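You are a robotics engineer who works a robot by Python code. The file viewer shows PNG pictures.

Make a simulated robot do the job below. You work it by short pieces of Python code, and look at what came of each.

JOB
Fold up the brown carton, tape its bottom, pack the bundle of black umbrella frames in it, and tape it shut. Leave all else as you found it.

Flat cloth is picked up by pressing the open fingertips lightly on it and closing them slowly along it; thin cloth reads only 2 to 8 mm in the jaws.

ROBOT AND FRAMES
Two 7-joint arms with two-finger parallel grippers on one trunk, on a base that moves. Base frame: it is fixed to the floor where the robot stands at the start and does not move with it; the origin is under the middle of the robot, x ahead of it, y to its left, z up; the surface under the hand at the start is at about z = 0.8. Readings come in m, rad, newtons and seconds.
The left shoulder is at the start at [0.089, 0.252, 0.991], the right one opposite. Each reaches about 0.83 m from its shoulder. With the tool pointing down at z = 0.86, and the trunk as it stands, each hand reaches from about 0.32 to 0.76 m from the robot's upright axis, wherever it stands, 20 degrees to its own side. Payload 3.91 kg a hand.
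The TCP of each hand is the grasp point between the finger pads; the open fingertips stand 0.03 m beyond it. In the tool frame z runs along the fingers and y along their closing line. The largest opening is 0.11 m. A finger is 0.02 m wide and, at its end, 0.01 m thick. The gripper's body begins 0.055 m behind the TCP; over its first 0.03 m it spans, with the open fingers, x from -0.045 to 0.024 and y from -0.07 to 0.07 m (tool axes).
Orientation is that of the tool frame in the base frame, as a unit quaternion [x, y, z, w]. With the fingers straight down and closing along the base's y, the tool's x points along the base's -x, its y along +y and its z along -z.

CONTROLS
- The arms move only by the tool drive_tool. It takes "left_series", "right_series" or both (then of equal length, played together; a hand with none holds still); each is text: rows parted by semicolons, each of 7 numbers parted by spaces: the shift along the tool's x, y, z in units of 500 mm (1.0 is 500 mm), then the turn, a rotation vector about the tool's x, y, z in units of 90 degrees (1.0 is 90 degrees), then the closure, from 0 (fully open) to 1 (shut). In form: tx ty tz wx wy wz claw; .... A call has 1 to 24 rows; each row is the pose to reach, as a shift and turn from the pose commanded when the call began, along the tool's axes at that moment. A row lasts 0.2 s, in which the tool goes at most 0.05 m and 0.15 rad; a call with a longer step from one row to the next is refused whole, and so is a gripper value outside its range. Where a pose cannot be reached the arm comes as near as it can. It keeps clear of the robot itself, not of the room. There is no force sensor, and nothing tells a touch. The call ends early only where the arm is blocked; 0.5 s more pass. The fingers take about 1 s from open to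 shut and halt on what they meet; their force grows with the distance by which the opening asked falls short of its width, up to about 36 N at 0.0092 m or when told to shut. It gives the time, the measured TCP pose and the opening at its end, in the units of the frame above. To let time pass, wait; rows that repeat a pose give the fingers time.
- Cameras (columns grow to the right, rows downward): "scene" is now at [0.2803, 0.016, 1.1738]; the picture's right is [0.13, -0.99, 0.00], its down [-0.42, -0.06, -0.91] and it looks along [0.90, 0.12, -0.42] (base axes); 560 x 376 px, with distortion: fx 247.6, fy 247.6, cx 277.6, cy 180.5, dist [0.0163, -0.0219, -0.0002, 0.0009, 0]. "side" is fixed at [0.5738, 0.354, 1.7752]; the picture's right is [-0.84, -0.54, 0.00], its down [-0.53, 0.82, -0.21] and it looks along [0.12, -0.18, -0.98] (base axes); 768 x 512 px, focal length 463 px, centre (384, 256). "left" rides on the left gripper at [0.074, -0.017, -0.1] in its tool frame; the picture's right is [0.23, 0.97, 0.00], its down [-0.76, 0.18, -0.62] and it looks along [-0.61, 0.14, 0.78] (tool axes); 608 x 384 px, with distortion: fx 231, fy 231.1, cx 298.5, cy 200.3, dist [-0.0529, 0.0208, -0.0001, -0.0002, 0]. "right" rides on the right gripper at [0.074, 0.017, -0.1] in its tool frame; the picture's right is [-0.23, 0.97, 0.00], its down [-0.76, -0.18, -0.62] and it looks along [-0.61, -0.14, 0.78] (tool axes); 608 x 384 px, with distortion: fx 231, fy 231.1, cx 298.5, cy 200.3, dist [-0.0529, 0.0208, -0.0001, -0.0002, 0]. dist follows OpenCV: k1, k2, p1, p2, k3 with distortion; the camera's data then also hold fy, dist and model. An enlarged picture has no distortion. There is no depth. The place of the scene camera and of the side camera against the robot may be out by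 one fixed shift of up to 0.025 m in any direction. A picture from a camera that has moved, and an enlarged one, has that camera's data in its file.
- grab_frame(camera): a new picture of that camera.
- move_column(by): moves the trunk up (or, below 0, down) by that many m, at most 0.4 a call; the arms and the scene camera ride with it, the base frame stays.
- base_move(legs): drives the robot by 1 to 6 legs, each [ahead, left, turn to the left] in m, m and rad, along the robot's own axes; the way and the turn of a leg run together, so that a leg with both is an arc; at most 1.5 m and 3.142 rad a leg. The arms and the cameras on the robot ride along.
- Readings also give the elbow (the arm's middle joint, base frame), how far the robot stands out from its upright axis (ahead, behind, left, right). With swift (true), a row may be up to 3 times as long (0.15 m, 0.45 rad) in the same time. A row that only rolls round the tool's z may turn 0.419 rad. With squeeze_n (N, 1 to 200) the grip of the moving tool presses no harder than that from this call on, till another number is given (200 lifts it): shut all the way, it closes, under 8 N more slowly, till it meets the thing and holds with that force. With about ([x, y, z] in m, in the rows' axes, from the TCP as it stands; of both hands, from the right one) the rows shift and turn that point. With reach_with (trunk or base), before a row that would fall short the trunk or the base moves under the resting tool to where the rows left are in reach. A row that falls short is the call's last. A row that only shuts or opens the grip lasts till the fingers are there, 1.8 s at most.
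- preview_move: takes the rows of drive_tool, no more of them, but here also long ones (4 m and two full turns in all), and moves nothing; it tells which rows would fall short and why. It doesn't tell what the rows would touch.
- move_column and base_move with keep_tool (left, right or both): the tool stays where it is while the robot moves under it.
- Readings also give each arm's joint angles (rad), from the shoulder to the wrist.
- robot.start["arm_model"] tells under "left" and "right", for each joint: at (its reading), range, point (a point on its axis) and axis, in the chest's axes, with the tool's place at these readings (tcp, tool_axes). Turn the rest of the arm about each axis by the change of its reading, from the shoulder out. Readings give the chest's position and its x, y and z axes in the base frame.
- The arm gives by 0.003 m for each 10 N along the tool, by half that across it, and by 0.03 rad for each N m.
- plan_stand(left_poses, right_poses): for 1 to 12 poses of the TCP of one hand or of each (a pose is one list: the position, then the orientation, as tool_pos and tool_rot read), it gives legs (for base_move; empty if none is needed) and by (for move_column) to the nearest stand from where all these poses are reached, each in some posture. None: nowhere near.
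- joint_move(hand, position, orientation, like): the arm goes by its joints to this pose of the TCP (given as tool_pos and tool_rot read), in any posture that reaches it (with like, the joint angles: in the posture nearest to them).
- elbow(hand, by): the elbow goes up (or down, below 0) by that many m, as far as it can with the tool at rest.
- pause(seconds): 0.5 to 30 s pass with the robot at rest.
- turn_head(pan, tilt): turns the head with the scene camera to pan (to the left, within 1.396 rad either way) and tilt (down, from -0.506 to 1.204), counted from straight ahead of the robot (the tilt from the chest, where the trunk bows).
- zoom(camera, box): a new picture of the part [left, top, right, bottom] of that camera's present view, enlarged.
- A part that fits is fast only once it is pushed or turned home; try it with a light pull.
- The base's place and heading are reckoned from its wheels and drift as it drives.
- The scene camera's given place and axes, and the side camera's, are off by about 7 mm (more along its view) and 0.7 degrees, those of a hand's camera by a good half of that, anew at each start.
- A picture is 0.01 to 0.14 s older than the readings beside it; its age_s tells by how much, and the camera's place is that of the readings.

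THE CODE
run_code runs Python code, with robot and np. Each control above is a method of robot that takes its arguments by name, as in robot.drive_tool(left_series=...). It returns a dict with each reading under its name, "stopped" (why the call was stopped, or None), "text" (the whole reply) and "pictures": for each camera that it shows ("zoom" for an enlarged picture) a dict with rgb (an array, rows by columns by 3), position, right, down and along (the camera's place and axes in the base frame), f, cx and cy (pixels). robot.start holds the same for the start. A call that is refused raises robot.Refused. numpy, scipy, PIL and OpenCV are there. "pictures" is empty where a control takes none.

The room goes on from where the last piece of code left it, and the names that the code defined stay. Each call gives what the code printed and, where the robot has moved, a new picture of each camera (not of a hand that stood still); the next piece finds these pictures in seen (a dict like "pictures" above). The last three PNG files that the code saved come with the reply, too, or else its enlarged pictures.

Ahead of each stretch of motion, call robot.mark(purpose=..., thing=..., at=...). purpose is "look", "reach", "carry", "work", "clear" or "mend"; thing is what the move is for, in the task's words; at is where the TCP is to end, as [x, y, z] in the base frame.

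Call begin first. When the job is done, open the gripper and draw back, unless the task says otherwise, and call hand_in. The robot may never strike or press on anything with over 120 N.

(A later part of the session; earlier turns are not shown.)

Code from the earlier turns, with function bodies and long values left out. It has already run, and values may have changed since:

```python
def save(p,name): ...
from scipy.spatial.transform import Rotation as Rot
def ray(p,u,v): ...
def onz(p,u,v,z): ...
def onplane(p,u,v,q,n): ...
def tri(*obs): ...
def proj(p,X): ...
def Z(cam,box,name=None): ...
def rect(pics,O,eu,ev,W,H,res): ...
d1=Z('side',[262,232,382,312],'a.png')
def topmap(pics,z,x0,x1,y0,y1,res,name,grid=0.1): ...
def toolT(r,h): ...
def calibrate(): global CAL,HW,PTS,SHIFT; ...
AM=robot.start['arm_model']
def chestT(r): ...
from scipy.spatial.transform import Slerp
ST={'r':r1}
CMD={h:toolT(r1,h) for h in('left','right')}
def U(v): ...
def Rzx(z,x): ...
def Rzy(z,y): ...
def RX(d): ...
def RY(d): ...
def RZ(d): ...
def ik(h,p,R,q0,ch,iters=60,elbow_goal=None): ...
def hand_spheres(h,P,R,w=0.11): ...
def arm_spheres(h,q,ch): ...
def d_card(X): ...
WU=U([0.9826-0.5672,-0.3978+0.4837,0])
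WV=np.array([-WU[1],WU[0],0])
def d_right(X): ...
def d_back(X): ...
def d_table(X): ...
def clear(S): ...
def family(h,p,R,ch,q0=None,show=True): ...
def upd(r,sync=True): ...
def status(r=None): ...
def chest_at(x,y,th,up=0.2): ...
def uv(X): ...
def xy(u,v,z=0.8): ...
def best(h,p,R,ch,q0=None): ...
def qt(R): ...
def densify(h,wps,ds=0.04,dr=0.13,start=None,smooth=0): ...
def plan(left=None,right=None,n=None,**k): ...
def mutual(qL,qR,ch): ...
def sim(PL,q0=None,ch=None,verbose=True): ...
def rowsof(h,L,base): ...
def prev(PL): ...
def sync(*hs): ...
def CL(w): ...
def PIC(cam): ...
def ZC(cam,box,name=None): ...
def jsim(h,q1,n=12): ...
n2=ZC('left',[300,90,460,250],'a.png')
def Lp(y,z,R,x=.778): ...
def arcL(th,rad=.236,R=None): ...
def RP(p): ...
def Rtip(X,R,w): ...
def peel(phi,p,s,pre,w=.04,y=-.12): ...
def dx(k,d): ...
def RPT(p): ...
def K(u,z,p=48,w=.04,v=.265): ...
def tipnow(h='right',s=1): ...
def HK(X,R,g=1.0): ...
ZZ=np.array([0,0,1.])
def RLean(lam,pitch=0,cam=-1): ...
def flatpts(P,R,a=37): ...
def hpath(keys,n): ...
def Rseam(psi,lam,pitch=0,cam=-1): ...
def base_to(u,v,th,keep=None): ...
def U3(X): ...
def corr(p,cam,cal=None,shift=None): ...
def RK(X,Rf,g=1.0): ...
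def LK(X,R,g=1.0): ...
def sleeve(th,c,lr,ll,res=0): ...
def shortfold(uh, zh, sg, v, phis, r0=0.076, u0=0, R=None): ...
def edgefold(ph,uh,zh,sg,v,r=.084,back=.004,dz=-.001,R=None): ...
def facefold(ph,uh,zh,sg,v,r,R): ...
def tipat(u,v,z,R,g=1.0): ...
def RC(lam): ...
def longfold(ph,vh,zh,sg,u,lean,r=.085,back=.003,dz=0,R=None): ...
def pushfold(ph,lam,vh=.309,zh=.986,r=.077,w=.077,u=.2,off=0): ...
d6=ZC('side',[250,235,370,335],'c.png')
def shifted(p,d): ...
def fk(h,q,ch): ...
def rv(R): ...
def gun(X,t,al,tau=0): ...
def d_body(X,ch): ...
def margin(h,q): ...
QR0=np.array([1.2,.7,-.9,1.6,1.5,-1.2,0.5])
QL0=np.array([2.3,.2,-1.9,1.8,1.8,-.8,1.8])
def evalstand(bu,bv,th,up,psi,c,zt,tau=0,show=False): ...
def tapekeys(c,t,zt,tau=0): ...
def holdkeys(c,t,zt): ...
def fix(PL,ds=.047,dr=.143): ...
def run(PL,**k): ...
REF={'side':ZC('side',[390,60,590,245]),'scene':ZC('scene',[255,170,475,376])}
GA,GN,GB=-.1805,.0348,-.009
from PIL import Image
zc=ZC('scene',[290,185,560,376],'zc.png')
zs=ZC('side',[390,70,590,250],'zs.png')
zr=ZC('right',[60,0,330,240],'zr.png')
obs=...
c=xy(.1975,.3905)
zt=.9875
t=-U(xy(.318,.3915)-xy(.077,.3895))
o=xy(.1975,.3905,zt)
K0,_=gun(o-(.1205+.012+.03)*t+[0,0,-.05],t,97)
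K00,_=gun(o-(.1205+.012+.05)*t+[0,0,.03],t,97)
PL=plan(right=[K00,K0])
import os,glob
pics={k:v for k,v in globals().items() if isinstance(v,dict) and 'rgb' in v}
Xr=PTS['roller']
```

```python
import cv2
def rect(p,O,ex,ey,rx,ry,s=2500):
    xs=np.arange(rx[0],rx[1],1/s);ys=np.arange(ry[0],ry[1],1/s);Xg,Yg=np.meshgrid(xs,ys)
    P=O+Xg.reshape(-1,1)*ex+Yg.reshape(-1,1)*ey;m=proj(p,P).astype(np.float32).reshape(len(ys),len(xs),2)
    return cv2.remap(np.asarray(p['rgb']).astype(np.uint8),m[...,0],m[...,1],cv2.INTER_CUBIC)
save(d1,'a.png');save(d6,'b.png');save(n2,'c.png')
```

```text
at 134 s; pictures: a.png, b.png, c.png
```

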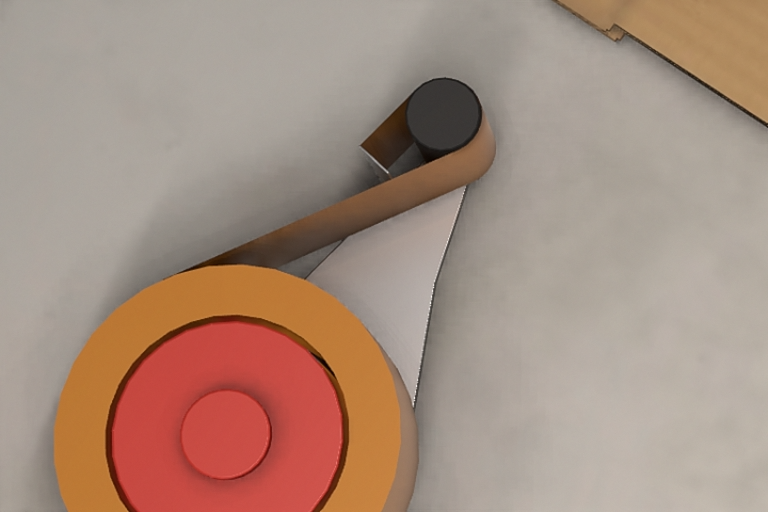

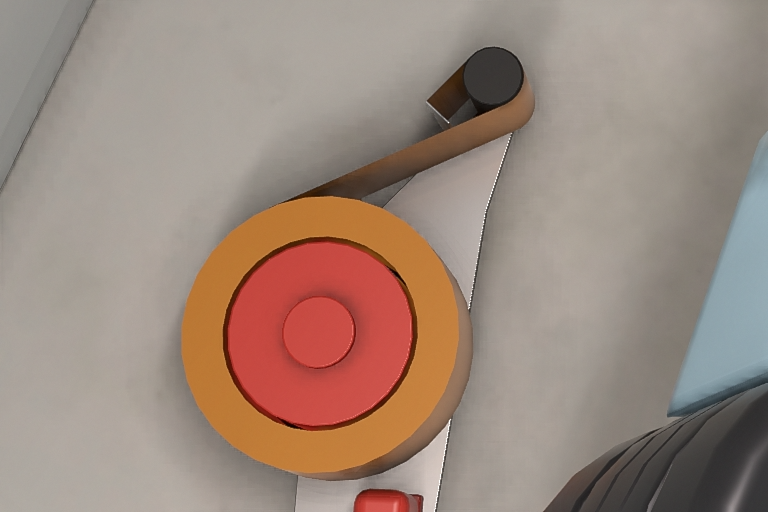

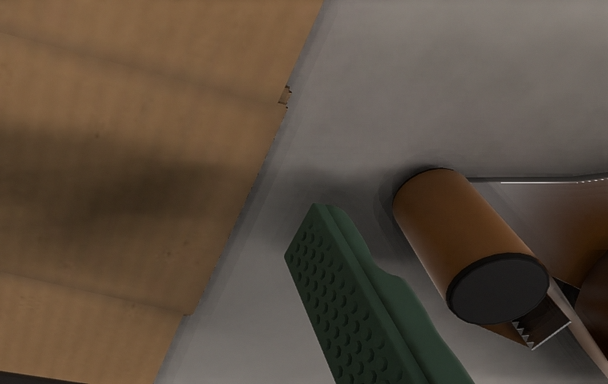

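```python
def rollerof(p,R): return p+GA*R[:,0]-GN*R[:,1]-GB*R[:,2]
Lh=.1205
K0,_=gun(o-(Lh+.012+.015)*t+[0,0,-.055],t,90)
K00,_=gun(o-(Lh+.012+.022)*t+[0,0,.03],t,86)
PL=plan(right=[K00,K0])
q=sim(PL);prev(PL)
for k in PL['right']: print(U3(k[0]),U3(rollerof(*k[:2])))
(p1,R1),(p2,R2)=holdkeys(c,t,zt)
print(U3(p1),R1.round(2));print(CMD['left'][1].round(2),U3(CMD['left'][0]))
ch=chestT(ST['r'])
family('left',p1,R1,ch);
```

```text
sim right rows 15 ikerr 0.000 {'card': (0.334, 14), 'rwall': (0.097, 6), 'back': (0.138, 14), 'table': (0.229, 14)} q [ 1.79  0.48 -1.24  0.72  2.85 -1.57  1.59] E [ 0.52 -0.27  1.12]
mutual 0.380
every row is in reach
[0.3039 0.3121 1.1549] [0.1868 0.1732 1.1253]
[0.3098 0.3181 1.1587] [0.1995 0.1796 1.1084]
[0.3158 0.3241 1.1625] [0.2129 0.1888 1.092 ]
[0.3217 0.3301 1.1664] [0.2268 0.2006 1.0764]
[0.3277 0.3361 1.1702] [0.2412 0.2149 1.062 ]
[0.3336 0.3421 1.174 ] [0.2558 0.2316 1.049 ]
[0.3396 0.3481 1.1778] [0.2706 0.2506 1.0378]
[0.3455 0.3541 1.1816] [0.2854 0.2715 1.0285]
[0.3515 0.3601 1.1854] [0.3    0.2943 1.0214]
[0.3574 0.3661 1.1892] [0.3144 0.3184 1.0168]
[0.3634 0.3721 1.1931] [0.3283 0.3438 1.0146]
[0.3693 0.3781 1.1969] [0.3416 0.37   1.0151]
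[0.3747 0.383  1.1927] [0.3514 0.3918 1.0104]
[0.3773 0.383  1.1529] [0.3482 0.3918 0.9713]
[0.3799 0.383  1.113 ] [0.345  0.3917 0.9325]
[0.1265 0.3963 1.0147] [[-0.86  0.31  0.4 ]
 [ 0.28  0.95 -0.13]
 [-0.42  0.   -0.91]]
[[-0.94 -0.33  0.  ]
 [-0.33  0.94  0.  ]
 [-0.    0.   -1.  ]] [0.1446 0.8815 1.1584]
  -90 err 0.000 0.00 q [ 1.5  -0.39 -1.17  1.6   0.58 -2.01  1.19] E [0.48 0.21 1.04] {'card': 0.014, 'rwall': 0.335, 'back': 0.4, 'table': 0.176}
  -60 err 0.000 0.00 q [ 1.5  -0.39 -1.17  1.6   0.58 -2.01  1.19] E [0.48 0.21 1.04] {'card': 0.014, 'rwall': 0.335, 'back': 0.4, 'table': 0.176}
  -30 err 0.000 0.00 q [ 1.65 -0.34 -1.27  1.6   0.77 -1.91  1.32] E [0.5  0.22 1.07] {'card': 0.011, 'rwall': 0.335, 'back': 0.376, 'table': 0.212}
  0 err 0.000 0.00 q [ 2.02 -0.28 -1.53  1.6   1.17 -1.59  1.54] E [0.52 0.24 1.18] {'card': 0.064, 'rwall': 0.335, 'back': 0.352, 'table': 0.253}
  30 err 0.000 0.00 q [ 2.39 -0.32 -1.81  1.6   1.51 -1.21  1.63] E [0.5  0.23 1.28] {'card': 0.156, 'rwall': 0.335, 'back': 0.379, 'table': 0.253}
  60 err 0.000 0.00 q [ 2.65 -0.4  -1.99  1.6   1.77 -0.93  1.61] E [0.45 0.21 1.34] {'card': 0.194, 'rwall': 0.335, 'back': 0.425, 'table': 0.253}
at 134 s; pictures: scene, side
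```

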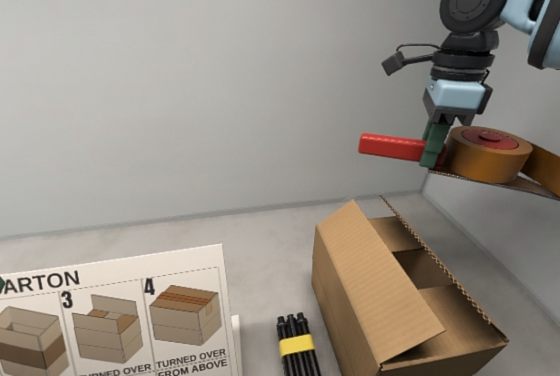

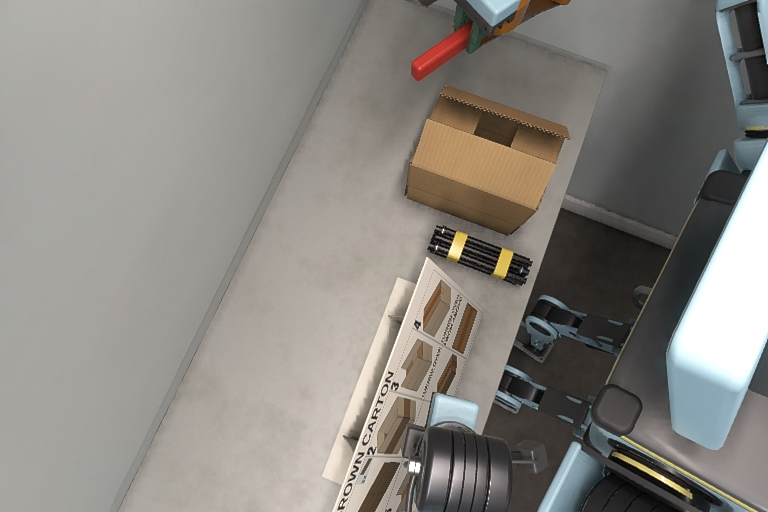

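```python
def gunpts(p,R):
    a=-R[:,0];n=R[:,1];b=R[:,2];X=rollerof(p,R);S=[]
    for bb in(-.024,0,.024):
        S+=[(X+bb*b,.012),(X-.0107*a+.026*n+bb*b,.002),(X-.06*a+.05*n+bb*b,.004)]
    for bb in(-.024,.03):
        for an in np.radians(np.arange(0,360,30)): S+=[(X+(-.1045+.054*np.cos(an))*a+(.0605+.054*np.sin(an))*n+bb*b,.002)]
    for aa in np.linspace(0,-.19,8): S+=[(X+aa*a+(.0 if aa==0 else .012)*n+.031*b,.003)]
    for aa in np.linspace(-.163,-.292,6): S+=[(X+aa*a+.035*n,.018)]
    return S
def dmin(A,B): return min(np.linalg.norm(a-b)-r-s for a,r in A for b,s in B)
def lfing(p,R,w):
    return [(p+R@np.array([0,s*(w/2+.005),z]),.011) for s in(-1,1) for z in(.025,.01,-.01,-.03,-.05)]
pa=p1+[0,0,.075]
RA=gun(o,t,80)[0][1];Rmid=Slerp([0,1],Rot.from_matrix([CMD['right'][1],K00[1]]))(.55).as_matrix()
Kmid=(xy(.365,.345,1.205),Rmid,1)
PL=plan(left=[(pa+.06*WV+[0,0,.05],R1,0),(pa,R1,0)],right=[Kmid,K00],smooth=1.5)
q=sim(PL);prev(PL)
for k,l in zip(PL['right'],PL['left']):
    S=gunpts(*k[:2]);low=min((x[2]-r,tuple(U3(x).round(3))) for x,r in S if uv(x)[0]<.335 and .29<uv(x)[1]<.49) if any(uv(x)[0]<.335 and .29<uv(x)[1]<.49 for x,r in S) else None
    print(U3(k[0]),U3(rollerof(*k[:2])),low,U3(l[0]),round(dmin(S,hand_spheres('left',*l[:2])),3))
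```

```text
sim left rows 13 ikerr 0.000 {'card': (0.157, 5), 'rwall': (0.335, 12), 'back': (0.367, 6), 'table': (0.32, 0)} q [ 2.54 -0.28 -1.71  1.56  1.67 -1.26  1.53] E [0.48 0.24 1.33]
sim right rows 13 ikerr 0.000 {'card': (0.341, 0), 'rwall': (0.116, 9), 'back': (0.142, 12), 'table': (0.292, 12)} q [ 1.91  0.52 -1.21  0.79  2.86 -1.53  1.68] E [ 0.52 -0.28  1.15]
mutual 0.051
left hand would fall short: row 13 (row 13: the arm would meet the robot's body; short by 0.019 m and 0.0 rad; the last pose is in reach with the trunk moved by 0.05 m; with reach_with the robot looks for a place from which the rows are in reach)
[0.3073 0.3115 1.1586] [0.1902 0.1727 1.1293] (np.float64(1.1144986430131334), (np.float64(0.293), np.float64(0.291), np.float64(1.116))) [0.1429 0.8428 1.1567] 0.397
[0.3167 0.317  1.1662] [0.2062 0.1785 1.1164] (np.float64(1.1149222118101643), (np.float64(0.279), np.float64(0.298), np.float64(1.118))) [0.1413 0.8041 1.155 ] 0.361
[0.3261 0.3224 1.1737] [0.2228 0.1869 1.104 ] (np.float64(1.1191360242130308), (np.float64(0.291), np.float64(0.308), np.float64(1.122))) [0.1396 0.7654 1.1533] 0.33
[0.3354 0.3279 1.1813] [0.2401 0.1979 1.0924] (np.float64(1.1114096308261812), (np.float64(0.293), np.float64(0.296), np.float64(1.114))) [0.138  0.7267 1.1516] 0.304
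[0.3448 0.3333 1.1888] [0.2577 0.2114 1.0819] (np.float64(1.1140831934923499), (np.float64(0.299), np.float64(0.306), np.float64(1.116))) [0.1363 0.6879 1.1499] 0.285
[0.3538 0.3388 1.1959] [0.2752 0.2274 1.0723] (np.float64(1.0982779341232214), (np.float64(0.312), np.float64(0.298), np.float64(1.1))) [0.1347 0.6492 1.1482] 0.272
[0.3607 0.3446 1.2008] [0.2909 0.2457 1.0621] (np.float64(1.078559031414555), (np.float64(0.317), np.float64(0.3), np.float64(1.082))) [0.133  0.6105 1.1465] 0.252
[0.3654 0.3506 1.2033] [0.3043 0.2663 1.0515] (np.float64(1.0311240302856763), (np.float64(0.308), np.float64(0.292), np.float64(1.034))) [0.1314 0.5718 1.1448] 0.236
[0.3679 0.357  1.2034] [0.3154 0.289  1.0407] (np.float64(1.0176920512181984), (np.float64(0.318), np.float64(0.31), np.float64(1.03))) [0.1297 0.5331 1.1431] 0.223
[0.3695 0.3635 1.2026] [0.3253 0.3132 1.0311] (np.float64(1.010776365531442), (np.float64(0.327), np.float64(0.336), np.float64(1.023))) [0.1282 0.4952 1.1394] 0.213
[0.371  0.37   1.2017] [0.3348 0.3387 1.024 ] (np.float64(1.0120092472600009), (np.float64(0.335), np.float64(0.339), np.float64(1.024))) [0.1272 0.4597 1.1293] 0.203
[0.3726 0.3765 1.2008] [0.3437 0.3649 1.0195] None [0.1265 0.426  1.1145] 0.19
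[0.3742 0.383  1.2   ] [0.352  0.3918 1.0175] None [0.1265 0.3963 1.0897] 0.186
at 134 s; pictures: scene, side
```

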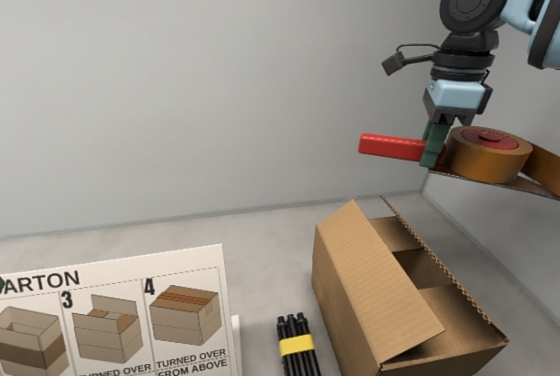

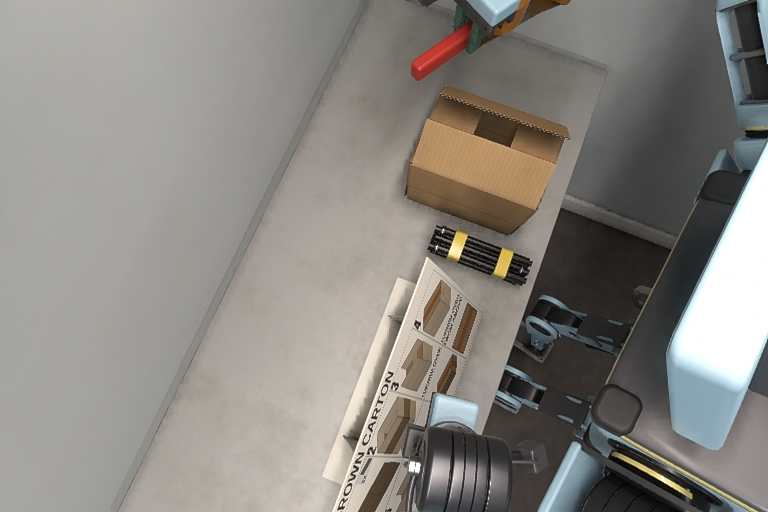

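```python
def hold1(o,t,yaw,pit,s=.06):
    p=np.radians(pit);e=RZ(-yaw)@t;R1=Rzx(-np.sin(p)*e-np.cos(p)*ZZ,e);return o+s*t-.03*R1[:,2],R1
sl=Slerp([0,1],Rot.from_matrix([CMD['right'][1],K00[1]]))
def byroller(X,R): return (X-(GA*R[:,0]-GN*R[:,1]-GB*R[:,2]),R,1.)
Rw=[byroller(xy(.30,.225,1.085),sl(.4).as_matrix()),byroller(xy(.345,.31,1.05),sl(.72).as_matrix()),K00]
for yaw,pit in[(30,25),(30,15),(38,25),(38,18),(45,25)]:
    p1,R1=hold1(o,t,yaw,pit);pa=p1+[0,0,.075]
    PL=plan(left=[(pa+.06*WV+[0,0,.05],R1,0),(pa,R1,0)],right=Rw,smooth=1.5)
    PL2={'left':PL['left']+[(p1+[0,0,.04],R1,0),(p1,R1,.5)],'right':PL['right']+[K00,K00]}
    print(yaw,pit);q=sim(PL2);prev(PL2)
for k in PL['right']:
    S=gunpts(*k[:2]);L=[(round(x[2]-r,3),tuple(U3(x).round(3))) for x,r in S if uv(x)[0]<.335 and .29<uv(x)[1]<.49]
    print(U3(k[0]),U3(rollerof(*k[:2])),min(L)[0] if L else None)
```

```text
30 25
sim left rows 15 ikerr 0.000 {'card': (0.157, 5), 'rwall': (0.335, 12), 'back': (0.367, 6), 'table': (0.253, 14)} q [ 2.45 -0.33 -1.84  1.6   1.56 -1.15  1.64] E [0.49 0.23 1.29]
sim right rows 15 ikerr 0.000 {'card': (0.34, 0), 'rwall': (0.126, 11), 'back': (0.135, 8), 'table': (0.292, 12)} q [ 1.91  0.52 -1.22  0.79  2.86 -1.53  1.68] E [ 0.52 -0.28  1.15]
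mutual 0.052
left hand would fall short: row 13, 14 (row 13: the arm would meet the robot's body; short by 0.019 m and 0.0 rad; another posture of the arm reaches the last pose; with reach_with the robot looks for a place from which the rows are in reach)
30 15
sim left rows 15 ikerr 0.000 {'card': (0.153, 6), 'rwall': (0.326, 12), 'back': (0.361, 6), 'table': (0.266, 14)} q [ 2.39 -0.33 -1.81  1.46  1.74 -1.22  1.43] E [0.5  0.23 1.28]
sim right rows 15 ikerr 0.000 {'card': (0.34, 0), 'rwall': (0.126, 11), 'back': (0.135, 8), 'table': (0.292, 12)} q [ 1.91  0.52 -1.22  0.79  2.86 -1.53  1.68] E [ 0.52 -0.28  1.15]
mutual 0.051
left hand would fall short: row 13, 14, 15 (row 13: the arm would meet the robot's body; short by 0.038 m and 0.0 rad; the last pose is in reach with the trunk moved by 0.05 m; with reach_with the robot looks for a place from which the rows are in reach)
38 25
sim left rows 15 ikerr 0.000 {'card': (0.154, 6), 'rwall': (0.342, 12), 'back': (0.363, 7), 'table': (0.253, 14)} q [ 2.42 -0.29 -1.83  1.63  1.52 -1.12  1.51] E [0.5  0.24 1.29]
sim right rows 15 ikerr 0.000 {'card': (0.34, 0), 'rwall': (0.126, 11), 'back': (0.135, 8), 'table': (0.292, 12)} q [ 1.91  0.52 -1.22  0.79  2.86 -1.53  1.68] E [ 0.52 -0.28  1.15]
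mutual 0.055
every row is in reach
38 18
sim left rows 15 ikerr 0.000 {'card': (0.151, 14), 'rwall': (0.334, 12), 'back': (0.359, 7), 'table': (0.264, 14)} q [ 2.38 -0.3  -1.81  1.53  1.66 -1.17  1.36] E [0.5  0.24 1.28]
sim right rows 15 ikerr 0.000 {'card': (0.34, 0), 'rwall': (0.126, 11), 'back': (0.135, 8), 'table': (0.292, 12)} q [ 1.91  0.52 -1.22  0.79  2.86 -1.53  1.68] E [ 0.52 -0.28  1.15]
mutual 0.054
left hand would fall short: row 13, 14 (row 13: the arm would meet the robot's body; short by 0.019 m and 0.0 rad; another posture of the arm reaches the last pose; with reach_with the robot looks for a place from which the rows are in reach)
45 25
sim left rows 15 ikerr 0.000 {'card': (0.146, 14), 'rwall': (0.348, 12), 'back': (0.359, 7), 'table': (0.253, 14)} q [ 2.39 -0.25 -1.82  1.66  1.5  -1.09  1.39] E [0.51 0.25 1.28]
sim right rows 15 ikerr 0.000 {'card': (0.34, 0), 'rwall': (0.126, 11), 'back': (0.135, 8), 'table': (0.292, 12)} q [ 1.91  0.52 -1.22  0.79  2.86 -1.53  1.68] E [ 0.52 -0.28  1.15]
mutual 0.059
every row is in reach
[0.3147 0.3136 1.1596] [0.1976 0.1747 1.1303] 1.112
[0.3316 0.321  1.1681] [0.2211 0.1825 1.1184] 1.117
[0.3484 0.3285 1.1767] [0.2452 0.193  1.107 ] 1.113
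[0.3646 0.3359 1.185 ] [0.2692 0.206  1.0961] 1.115
[0.3769 0.3431 1.1925] [0.2898 0.2212 1.0855] 1.102
[0.3852 0.35   1.1989] [0.3066 0.2385 1.0753] None
[0.3893 0.3566 1.2044] [0.3195 0.2577 1.0657] None
[0.3913 0.3629 1.2091] [0.3302 0.2786 1.0574] 1.032
[0.3915 0.3685 1.2117] [0.339  0.3005 1.049 ] None
[0.3895 0.3731 1.2116] [0.3453 0.3229 1.0402] None
[0.3853 0.3768 1.2089] [0.3491 0.3455 1.0312] None
[0.3798 0.3799 1.2044] [0.3509 0.3684 1.023 ] None
[0.3742 0.383  1.2   ] [0.352  0.3918 1.0175] None
at 134 s; pictures: scene, side
```

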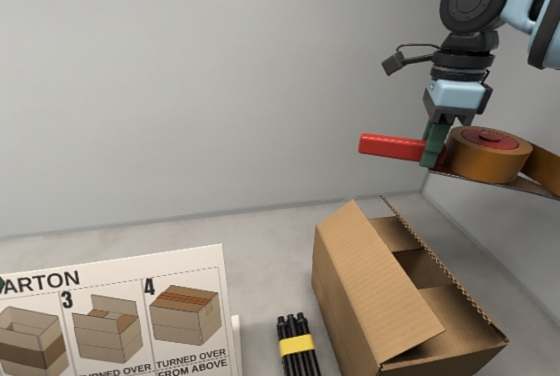

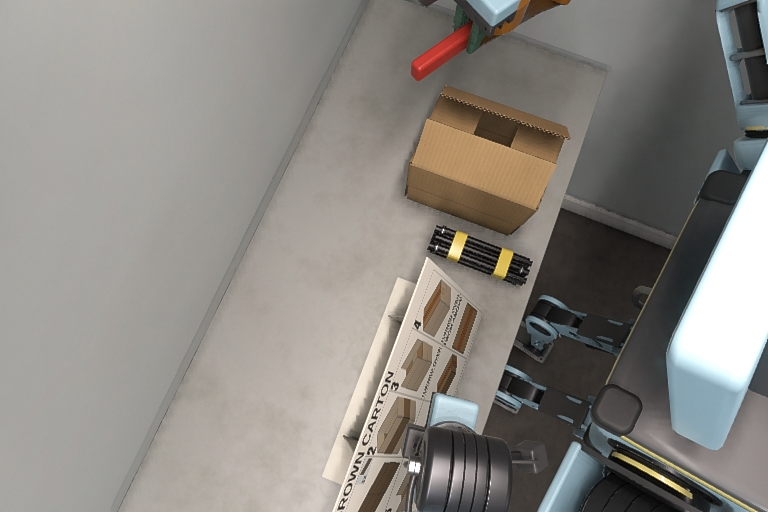

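```python
oh=xy(.1975,.3885,zt)
p1,R1=hold1(oh,t,38,26);pa=p1+[0,0,.068]
PL=plan(left=[(pa+.06*WV+[0,0,.05],R1,0),(pa,R1,0)],right=Rw,smooth=1.5)
prev(PL)
robot.mark(purpose='reach',thing='long bottom flaps of the carton, with the tape dispenser',at=[float(x) for x in pa])
run(PL)
```

```text
every row is in reach
t 138.1 stopped None base [0.1551, 0.1044, 0.016] chest [0.196, 0.1068, 1.1709]
left [ 0.541  -0.0826  1.0813] err mm [ 0.1  2.1 -1.2] rot [-0.002 -0.001 -0.001] w 0.11 E [0.5198, 0.2567, 1.2374] q [2.217, -0.236, -1.478, 1.607, 1.342, -1.518, 1.395] {'card': 0.118, 'rwall': 0.342, 'back': 0.353, 'table': 0.316}
right [ 0.7846 -0.0482  1.1979] err mm [-0.9 -0.7 -2.1] rot [-0.008  0.001  0.   ] w 0.022 E [0.5251, -0.2692, 1.1247] q [1.801, 0.454, -0.838, 0.792, 2.539, -1.592, 1.81] {'card': 0.348, 'rwall': 0.131, 'back': 0.143, 'table': 0.262}
at 138 s; pictures: scene, right, left, side
```

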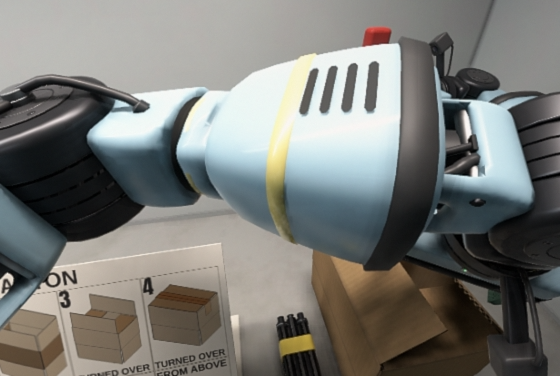

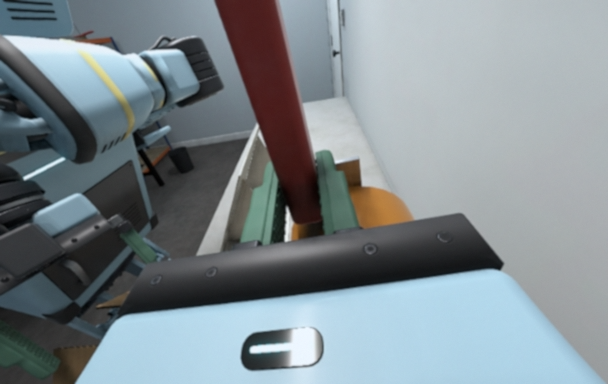

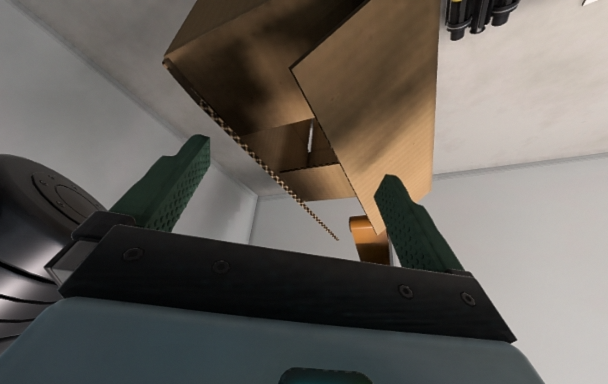

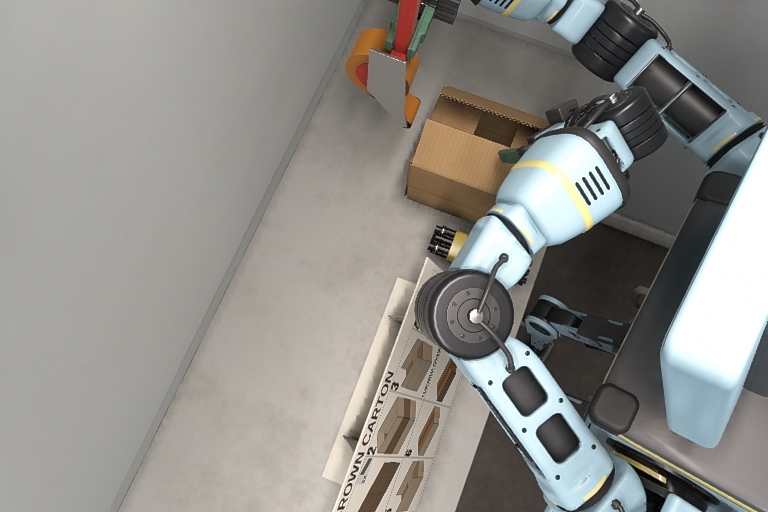

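```python
from PIL import ImageDraw
def mark_pts(p,P,name,col=(255,0,0),r=2):
    im=Image.fromarray(np.asarray(p['rgb']).astype(np.uint8));d=ImageDraw.Draw(im)
    for x,y in proj(p,np.array(P)):
        if abs(x)<5000 and abs(y)<5000: d.ellipse([x-r,y-r,x+r,y+r],outline=col)
    im.save(name)
def gunkey(p,R):
    a=-R[:,0];n=R[:,1];b=R[:,2];X=rollerof(p,R);S=[]
    for bb in(-.025,.025):
        for an in np.radians(np.arange(0,360,45)): S.append(X+.012*np.cos(an)*a+.012*np.sin(an)*n+bb*b)
        S.append(X-.0107*a+.026*n+bb*b)
    return S
Pr,Rr=toolT(ST['r'],'right')
cpts=[xy(.080,.476,.987),xy(.074,.303,.987),xy(.321,.478,.987),xy(.315,.305,.987),xy(.083,.409,1.041),xy(.078,.362,1.049),xy(.318,.411,1.041),xy(.313,.364,1.049)]
zl=ZC('left',[150,20,450,290]);zl2=ZC('left',[320,190,420,270]);zs=ZC('side',[370,70,480,150])
mark_pts(zl,cpts+gunkey(Pr,Rr),'a.png');mark_pts(zl2,cpts+gunkey(Pr,Rr),'b.png');mark_pts(zs,cpts+gunkey(Pr,Rr),'c.png')
```

```text
at 138 s; pictures: a.png, b.png, c.png
```

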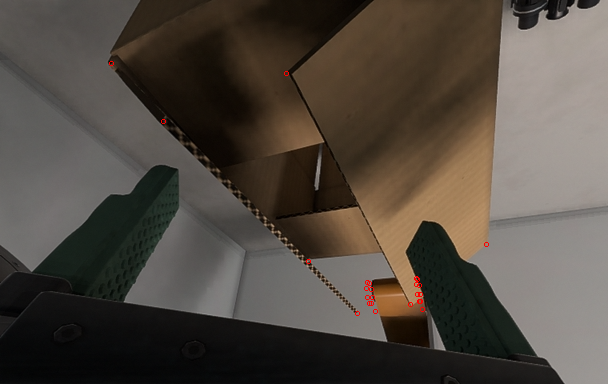

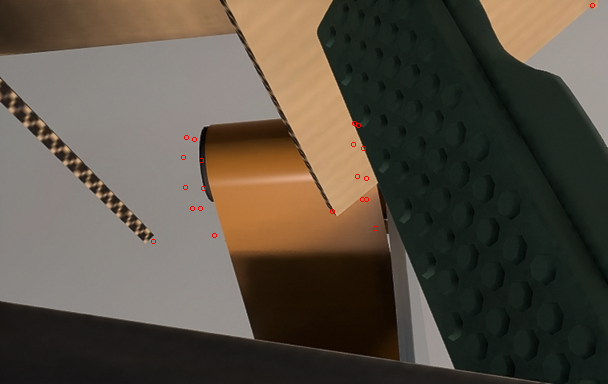

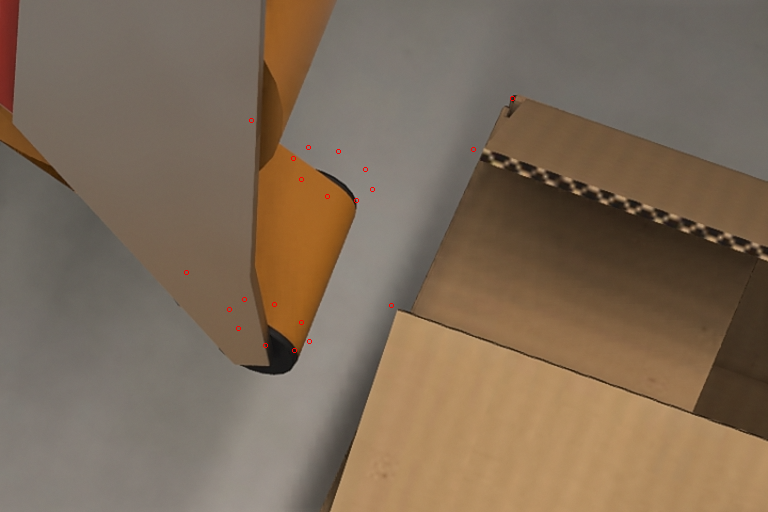

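```python
X,e=tri((zl2,208,163),(zs,311,193));print(U3(X),e)
Xm=rollerof(Pr,Rr)-.025*Rr[:,2];print(U3(Xm),'delta a,n,b',(X-Xm)@(-Rr[:,0]),(X-Xm)@Rr[:,1],(X-Xm)@Rr[:,2])
for nm,a,b in[('Lfar',(337,215),(398,310)),('Rfar',(149,239),(483,155))]:
    X,e=tri((zl2,*a),(zs,*b));print(nm,U3(X),e)
print(U3(onz(zs,513,98,.987)))
```

```text
[0.3553 0.3689 1.0103] [0.0006, 0.0006]
[0.3508 0.365  1.0156] delta a,n,b 0.005590431353245376 0.004237302830422926 0.003903284335058619
Lfar [0.3157 0.4123 1.0427] [0.0001, 0.0001]
Rfar [0.3099 0.3641 1.0491] [0.0004, 0.0004]
[0.315  0.3049 0.987 ]
at 138 s; pictures: none, as the robot has not moved
```

```python
GA,GN,GB=-.185,.0313,-.013
robot.mark(purpose='work',thing='long bottom flaps of the carton',at=[float(x) for x in p1])
PL=plan(left=[(p1+[0,0,.04],R1,0,.02),(p1+[0,0,.02],R1,CL(.09),.01),(p1+[0,0,.006],R1,CL(.06),.007),(p1,R1,CL(.05),.004)])
print(len(PL['left']));prev(PL);run(PL)
```

```text
7
every row is in reach
t 139.8 stopped None base [0.1551, 0.1043, 0.016] chest [0.1958, 0.1066, 1.171]
left [ 0.5405 -0.0851  1.0196] err mm [-0.4 -0.4  5.1] rot [-0.008 -0.008 -0.006] w 0.05 E [0.5261, 0.2572, 1.2014] q [2.115, -0.239, -1.583, 1.648, 1.225, -1.45, 1.45] {'card': 0.084, 'rwall': 0.342, 'back': 0.347, 'table': 0.254}
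right [ 0.7846 -0.0487  1.1975] err mm [-0.9 -1.2 -2.5] rot [-0.003  0.002 -0.001] w 0.022 E [0.527, -0.2663, 1.124] q [1.798, 0.454, -0.836, 0.791, 2.543, -1.593, 1.808] {'card': 0.348, 'rwall': 0.131, 'back': 0.144, 'table': 0.261}
at 140 s; pictures: scene, right, left, side
```

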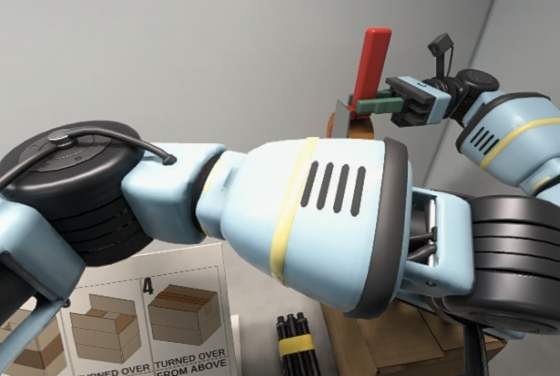

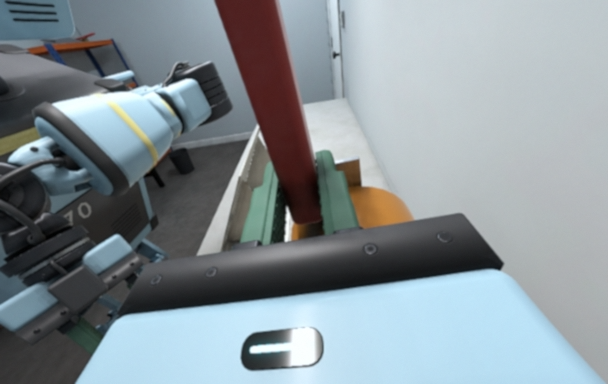

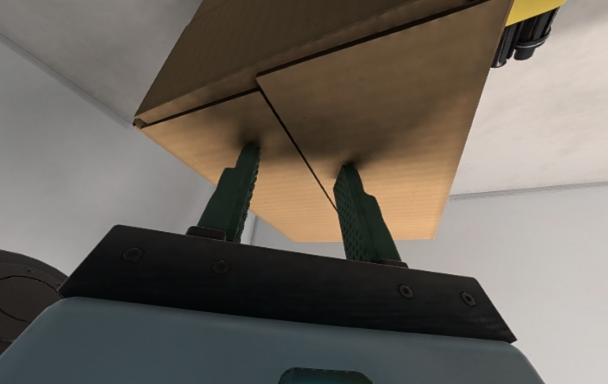

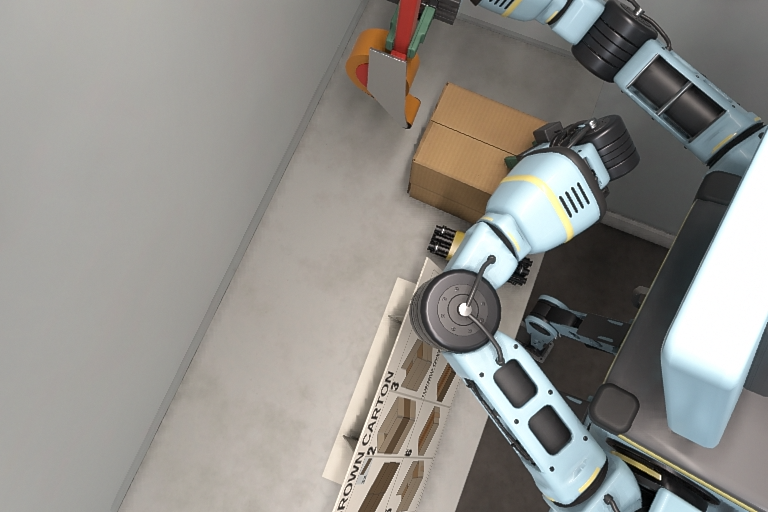

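```python
zl=ZC('left',[110,20,330,160],'a.png');zl2=ZC('left',[240,120,460,260],'b.png');zs=ZC('side',[380,70,560,210],'c.png')
print(zl['rgb'].shape,zs['rgb'].shape)
```

```text
(384, 608, 3) (512, 768, 3)
at 140 s; pictures: a.png, b.png, c.png
```

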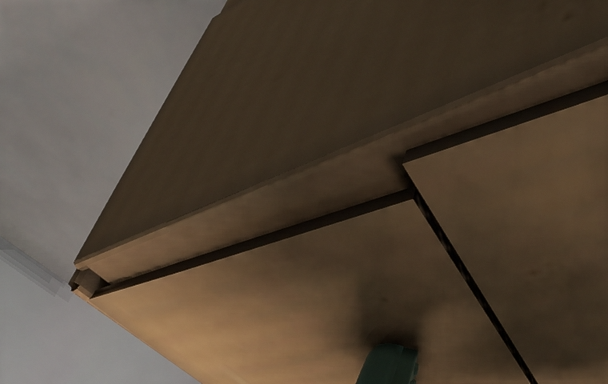

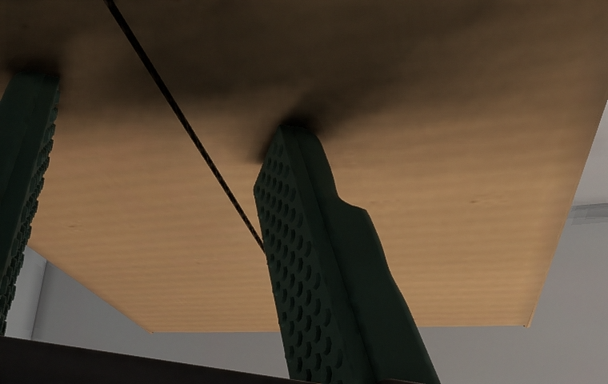

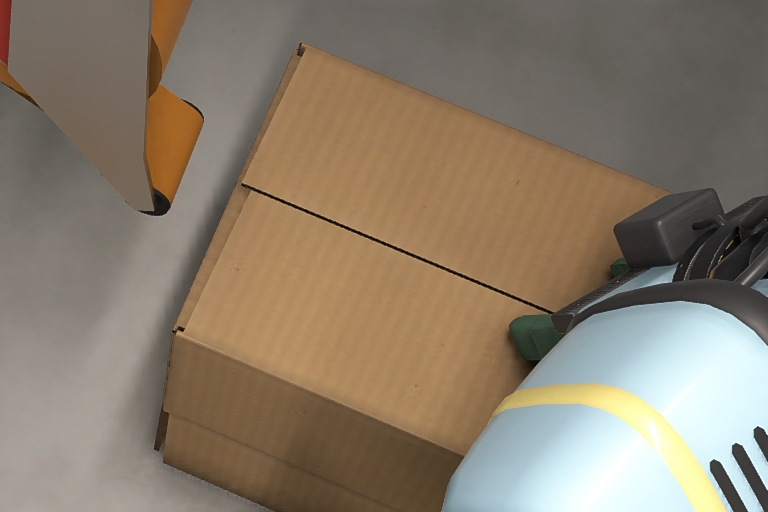

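```python
for nm,px in[('seam far R',(242,184)),('seam far L',(249,188)),('seam mid',(552,314)),('FR',(301,44)),('FL wall',(174,331)),('FL flap',(184,329)),('left edge',(465,457)),('right edge',(670,192)),('wallA mid',(237,182))]:
    print(nm,U3(onz(zs,*px,.9875)))
for nm,p,px in[('near R tip',zl,(413,198)),('near L tip',zl,(402,164)),('NR flap',zl,(90,297)),('seam',zl,(533,383)),('seam',zl2,(264,251)),('FR',zl2,(152,331)),('FL',zl2,(528,326))]:
    print(nm,U3(onz(p,*px,.9875)))
print('wall B top',U3(onz(zl,76,263,.984)),U3(onz(zl,600,40,.984)))
print(tri((zl2,152,331),(zs,303,45)),tri((zl2,528,326),(zs,181,330)))
print(U3(tri((zl2,152,331),(zs,303,45))[0]),U3(tri((zl2,528,326),(zs,181,330))[0]))
print('bottom FL',U3(onz(zs,164,461,.801)), 'before',U3(onz(REF['side'],0,0,.8))*0)
```

```text
seam far R [0.3139 0.3827 0.9875]
seam far L [0.3098 0.3834 0.9875]
seam mid [0.1461 0.3916 0.9875]
FR [0.3136 0.2972 0.9875]
FL wall [0.317  0.47   0.9875]
FL flap [0.3127 0.4672 0.9875]
left edge [0.1616 0.4786 0.9875]
right edge [0.1118 0.3063 0.9875]
wallA mid [0.3166 0.3826 0.9875]
near R tip [0.0812 0.393  0.9875]
near L tip [0.0752 0.3951 0.9875]
NR flap [0.0761 0.3068 0.9875]
seam [0.1365 0.3906 0.9875]
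seam [0.2222 0.3857 0.9875]
FR [0.314  0.2948 0.9875]
FL [0.3198 0.47   0.9875]
wall B top [0.0699 0.3095 0.984 ] [0.0718 0.4299 0.984 ]
(array([ 0.7424, -0.1447,  0.9877]), [0.0008, 0.0008]) (array([0.7088, 0.0249, 0.9895]), [0.0003, 0.0003])
[0.3123 0.2965 0.9877] [0.3137 0.4694 0.9895]
bottom FL [0.3125 0.4685 0.801 ] before [0. 0. 0.]
at 140 s; pictures: none, as the robot has not moved
```

```python
t=-(RZ(-1.5)@WU)
K1,_=gun(xy(.341,.385,.9375),t,90)
robot.mark(purpose='reach',thing='far end wall of the carton, with the tape dispenser',at=[float(x) for x in K1[0]])
p1=p1-[0,0,.001]
PL=plan(left=[(p1,R1,CL(.056))],right=[(K1[0],K1[1],1,.02)])
prev(PL);run(PL)
zl=ZC('left',[110,20,330,160],'a.png');zl2=ZC('left',[240,120,460,260],'b.png');zs=ZC('side',[380,70,560,210],'c.png')
```

```text
every row is in reach
t 141.0 stopped None base [0.1552, 0.1043, 0.016] chest [0.195, 0.1072, 1.1738]
left [ 0.541  -0.085   1.0189] err mm [ 0.1 -0.3  5.4] rot [-0.007 -0.011 -0.003] w 0.0553 E [0.5235, 0.256, 1.2032] q [2.11, -0.243, -1.588, 1.644, 1.22, -1.45, 1.456] {'card': 0.086, 'rwall': 0.342, 'back': 0.349, 'table': 0.255}
right [ 0.7837 -0.0607  1.1226] err mm [-2.  -1.2  0.1] rot [0.004 0.    0.002] w 0.022 E [0.5135, -0.2736, 1.0805] q [1.634, 0.473, -0.766, 0.822, 2.473, -1.588, 1.775] {'card': 0.342, 'rwall': 0.121, 'back': 0.15, 'table': 0.218}
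at 141 s; pictures: scene, right, left, side, a.png, b.png, c.png
```

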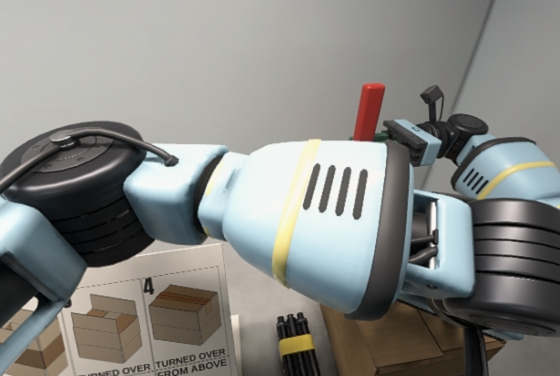

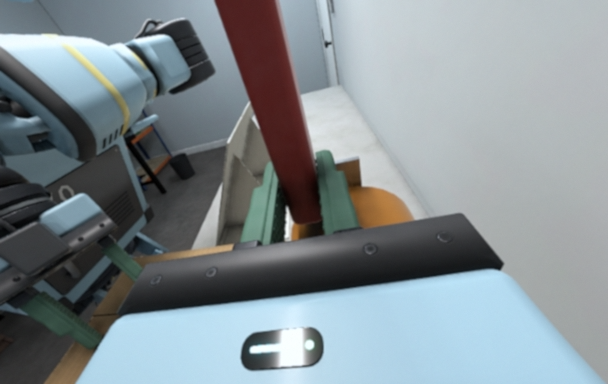

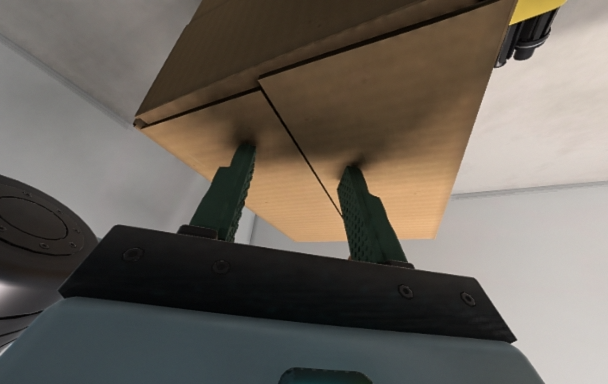

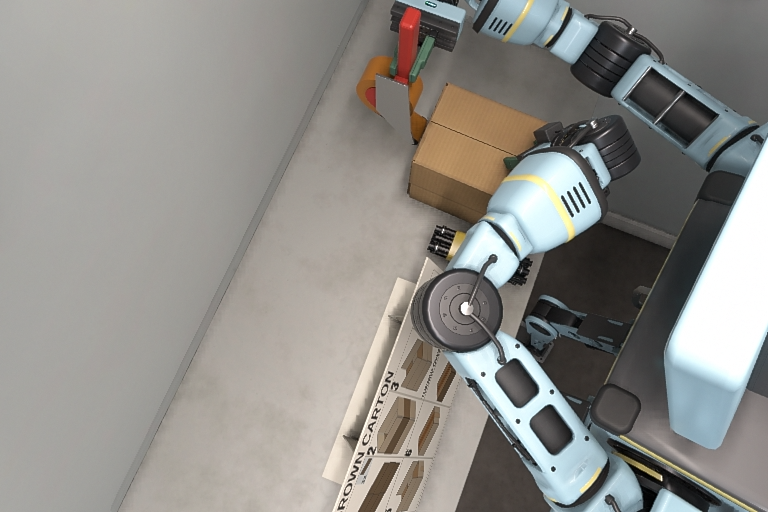

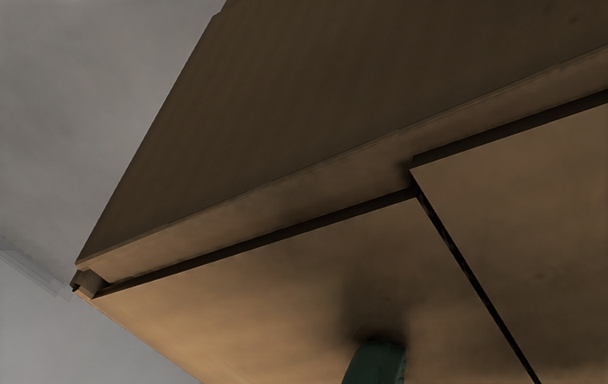

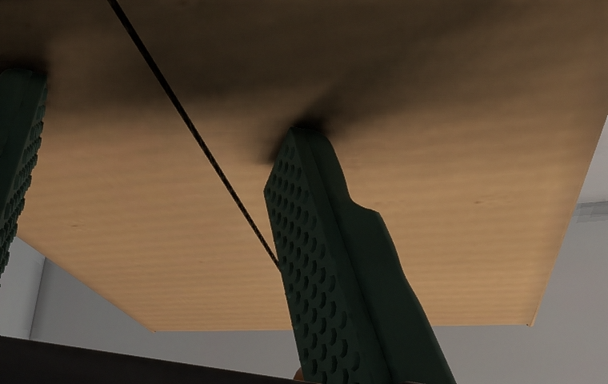

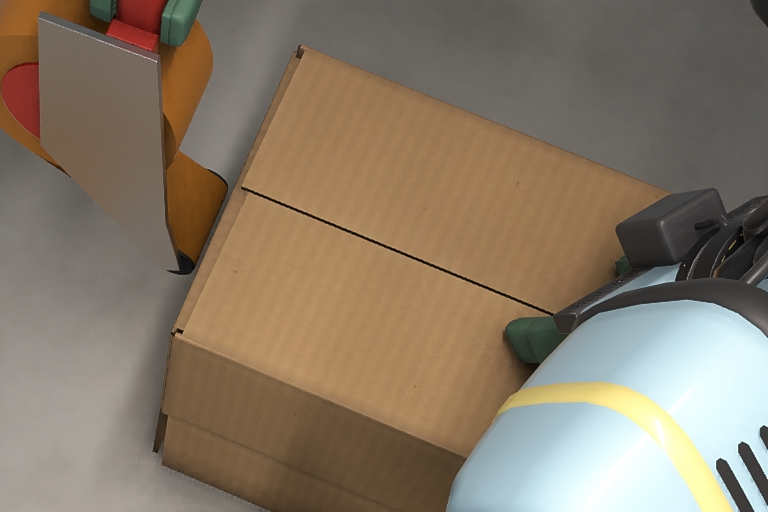

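```python
zs2=ZC('side',[385,100,460,160]);Pr,Rr=toolT(ST['r'],'right')
print(U3(zs2['position']),U3(rollerof(Pr,Rr)))
wa=[xy(.3168+(v-.383)*.02,v,z) for v in(.34,.383,.42,.47) for z in(.984,.9375,.886)]
mark_pts(zs2,gunkey(Pr,Rr)+wa,'a.png')
for nm,px in[('seam far R',(242,187)),('seam far L',(247,190)),('seam mid',(553,315)),('FR',(301,45)),('FL wall',(172,333))]:
    print(nm,U3(onz(zs,*px,.9875)))
print(U3(onz(zl,416,196,.9875)),U3(onz(zl,409,168,.9885)))
```

```text
[0.2315 0.815  1.7697] [0.3388 0.3849 0.9376]
seam far R [0.3133 0.3842 0.9875]
seam far L [0.3104 0.3848 0.9875]
seam mid [0.1454 0.3919 0.9875]
FR [0.3134 0.2978 0.9875]
FL wall [0.3175 0.4714 0.9875]
[0.0818 0.3947 0.9875] [0.0763 0.3973 0.9885]
at 141 s; pictures: a.png
```

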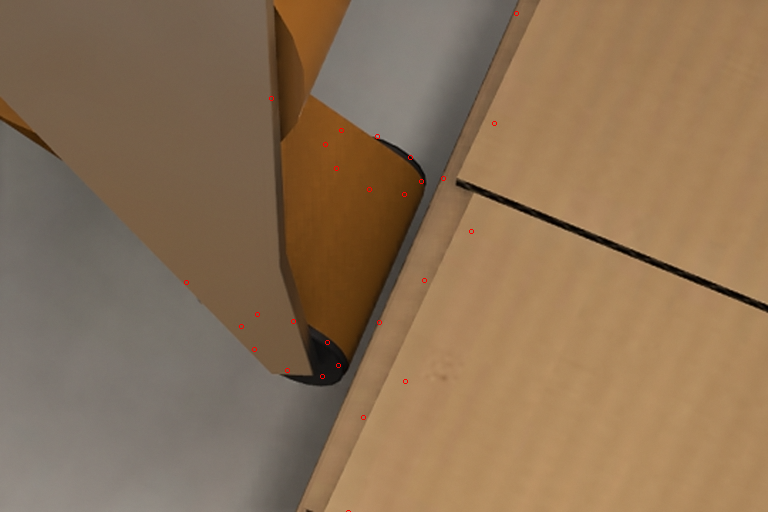

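```python
GN=.032
t=-(RZ(-1.2)@WU)
Ka,_=gun(xy(.3255,.384,.9365),t,90);Kb,_=gun(xy(.3255,.384,.972),t,90)
robot.mark(purpose='work',thing='tape on the bottom of the carton',at=[float(x) for x in Kb[0]])
PL=plan(right=[(Ka[0],Ka[1],1,.006)]);PL['right']+=[Ka]+plan(right=[(Kb[0],Kb[1],1,.009)],start=Ka)['right']
print(len(PL['right']));run(PL)
def gunstat():
    Pr,Rr=toolT(ST['r'],'right');c=CMD['right'];print('roller meas',U3(rollerof(Pr,Rr)),'cmd',U3(rollerof(*c)),'rot err tool',(Rr.T@rv(Rr@c[1].T)).round(4))
    return Pr,Rr
Pr,Rr=gunstat();zs2=ZC('side',[385,95,460,155]);mark_pts(zs2,gunkey(Pr,Rr),'a.png')
```

```text
8
t 142.9 stopped None base [0.1551, 0.1043, 0.016] chest [0.1954, 0.1074, 1.1738]
left [ 0.541  -0.085   1.0189] err mm [ 0.1 -0.3  5.4] rot [-0.007 -0.011 -0.003] w 0.0553 E [0.525, 0.2543, 1.2008] q [2.112, -0.243, -1.588, 1.644, 1.222, -1.45, 1.456] {'card': 0.087, 'rwall': 0.342, 'back': 0.348, 'table': 0.255}
right [ 0.7722 -0.0629  1.1558] err mm [ 0.7  0.4 -1.2] rot [ 0.007 -0.032 -0.007] w 0.022 E [0.508, -0.2901, 1.0803] q [1.634, 0.524, -0.731, 0.955, 2.477, -1.539, 1.847] {'card': 0.344, 'rwall': 0.117, 'back': 0.163, 'table': 0.221}
roller meas [0.3324 0.3845 0.9699] cmd [0.3255 0.384  0.972 ] rot err tool [-0.0067  0.0011 -0.0322]
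at 143 s; pictures: scene, right, side, a.png
```

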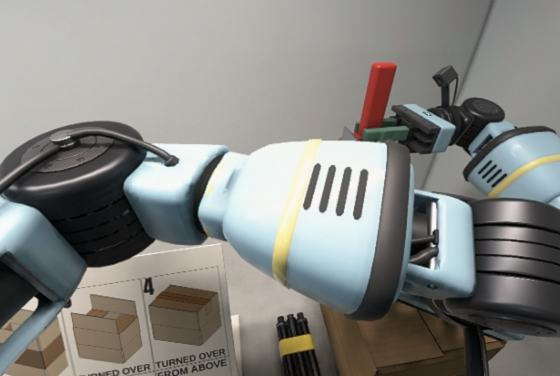

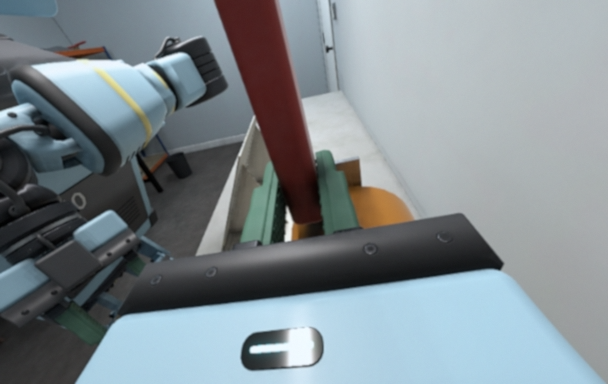

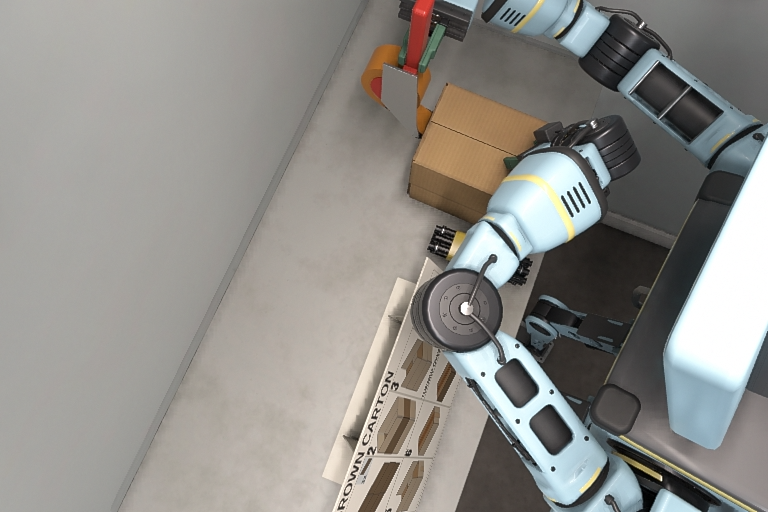

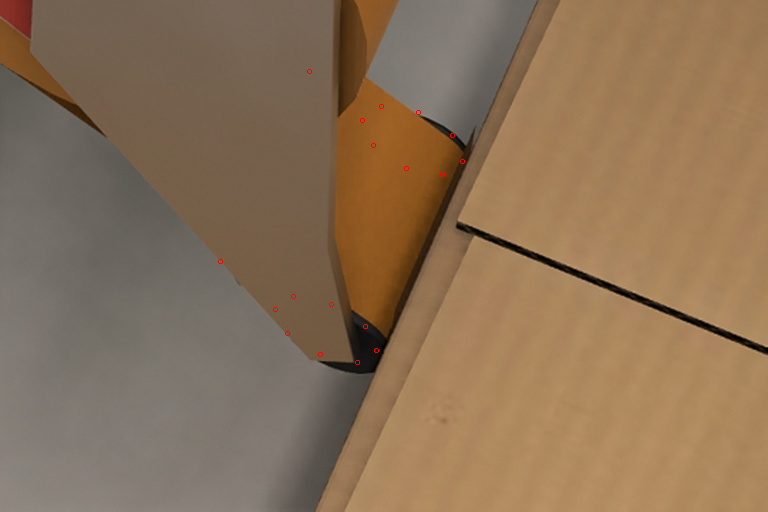

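```python
ZC('side',[410,100,450,130],'a.png');ZC('side',[355,50,465,150],'b.png');ZC('right',[280,140,440,250],'c.png');
```

```text
at 143 s; pictures: a.png, b.png, c.png
```

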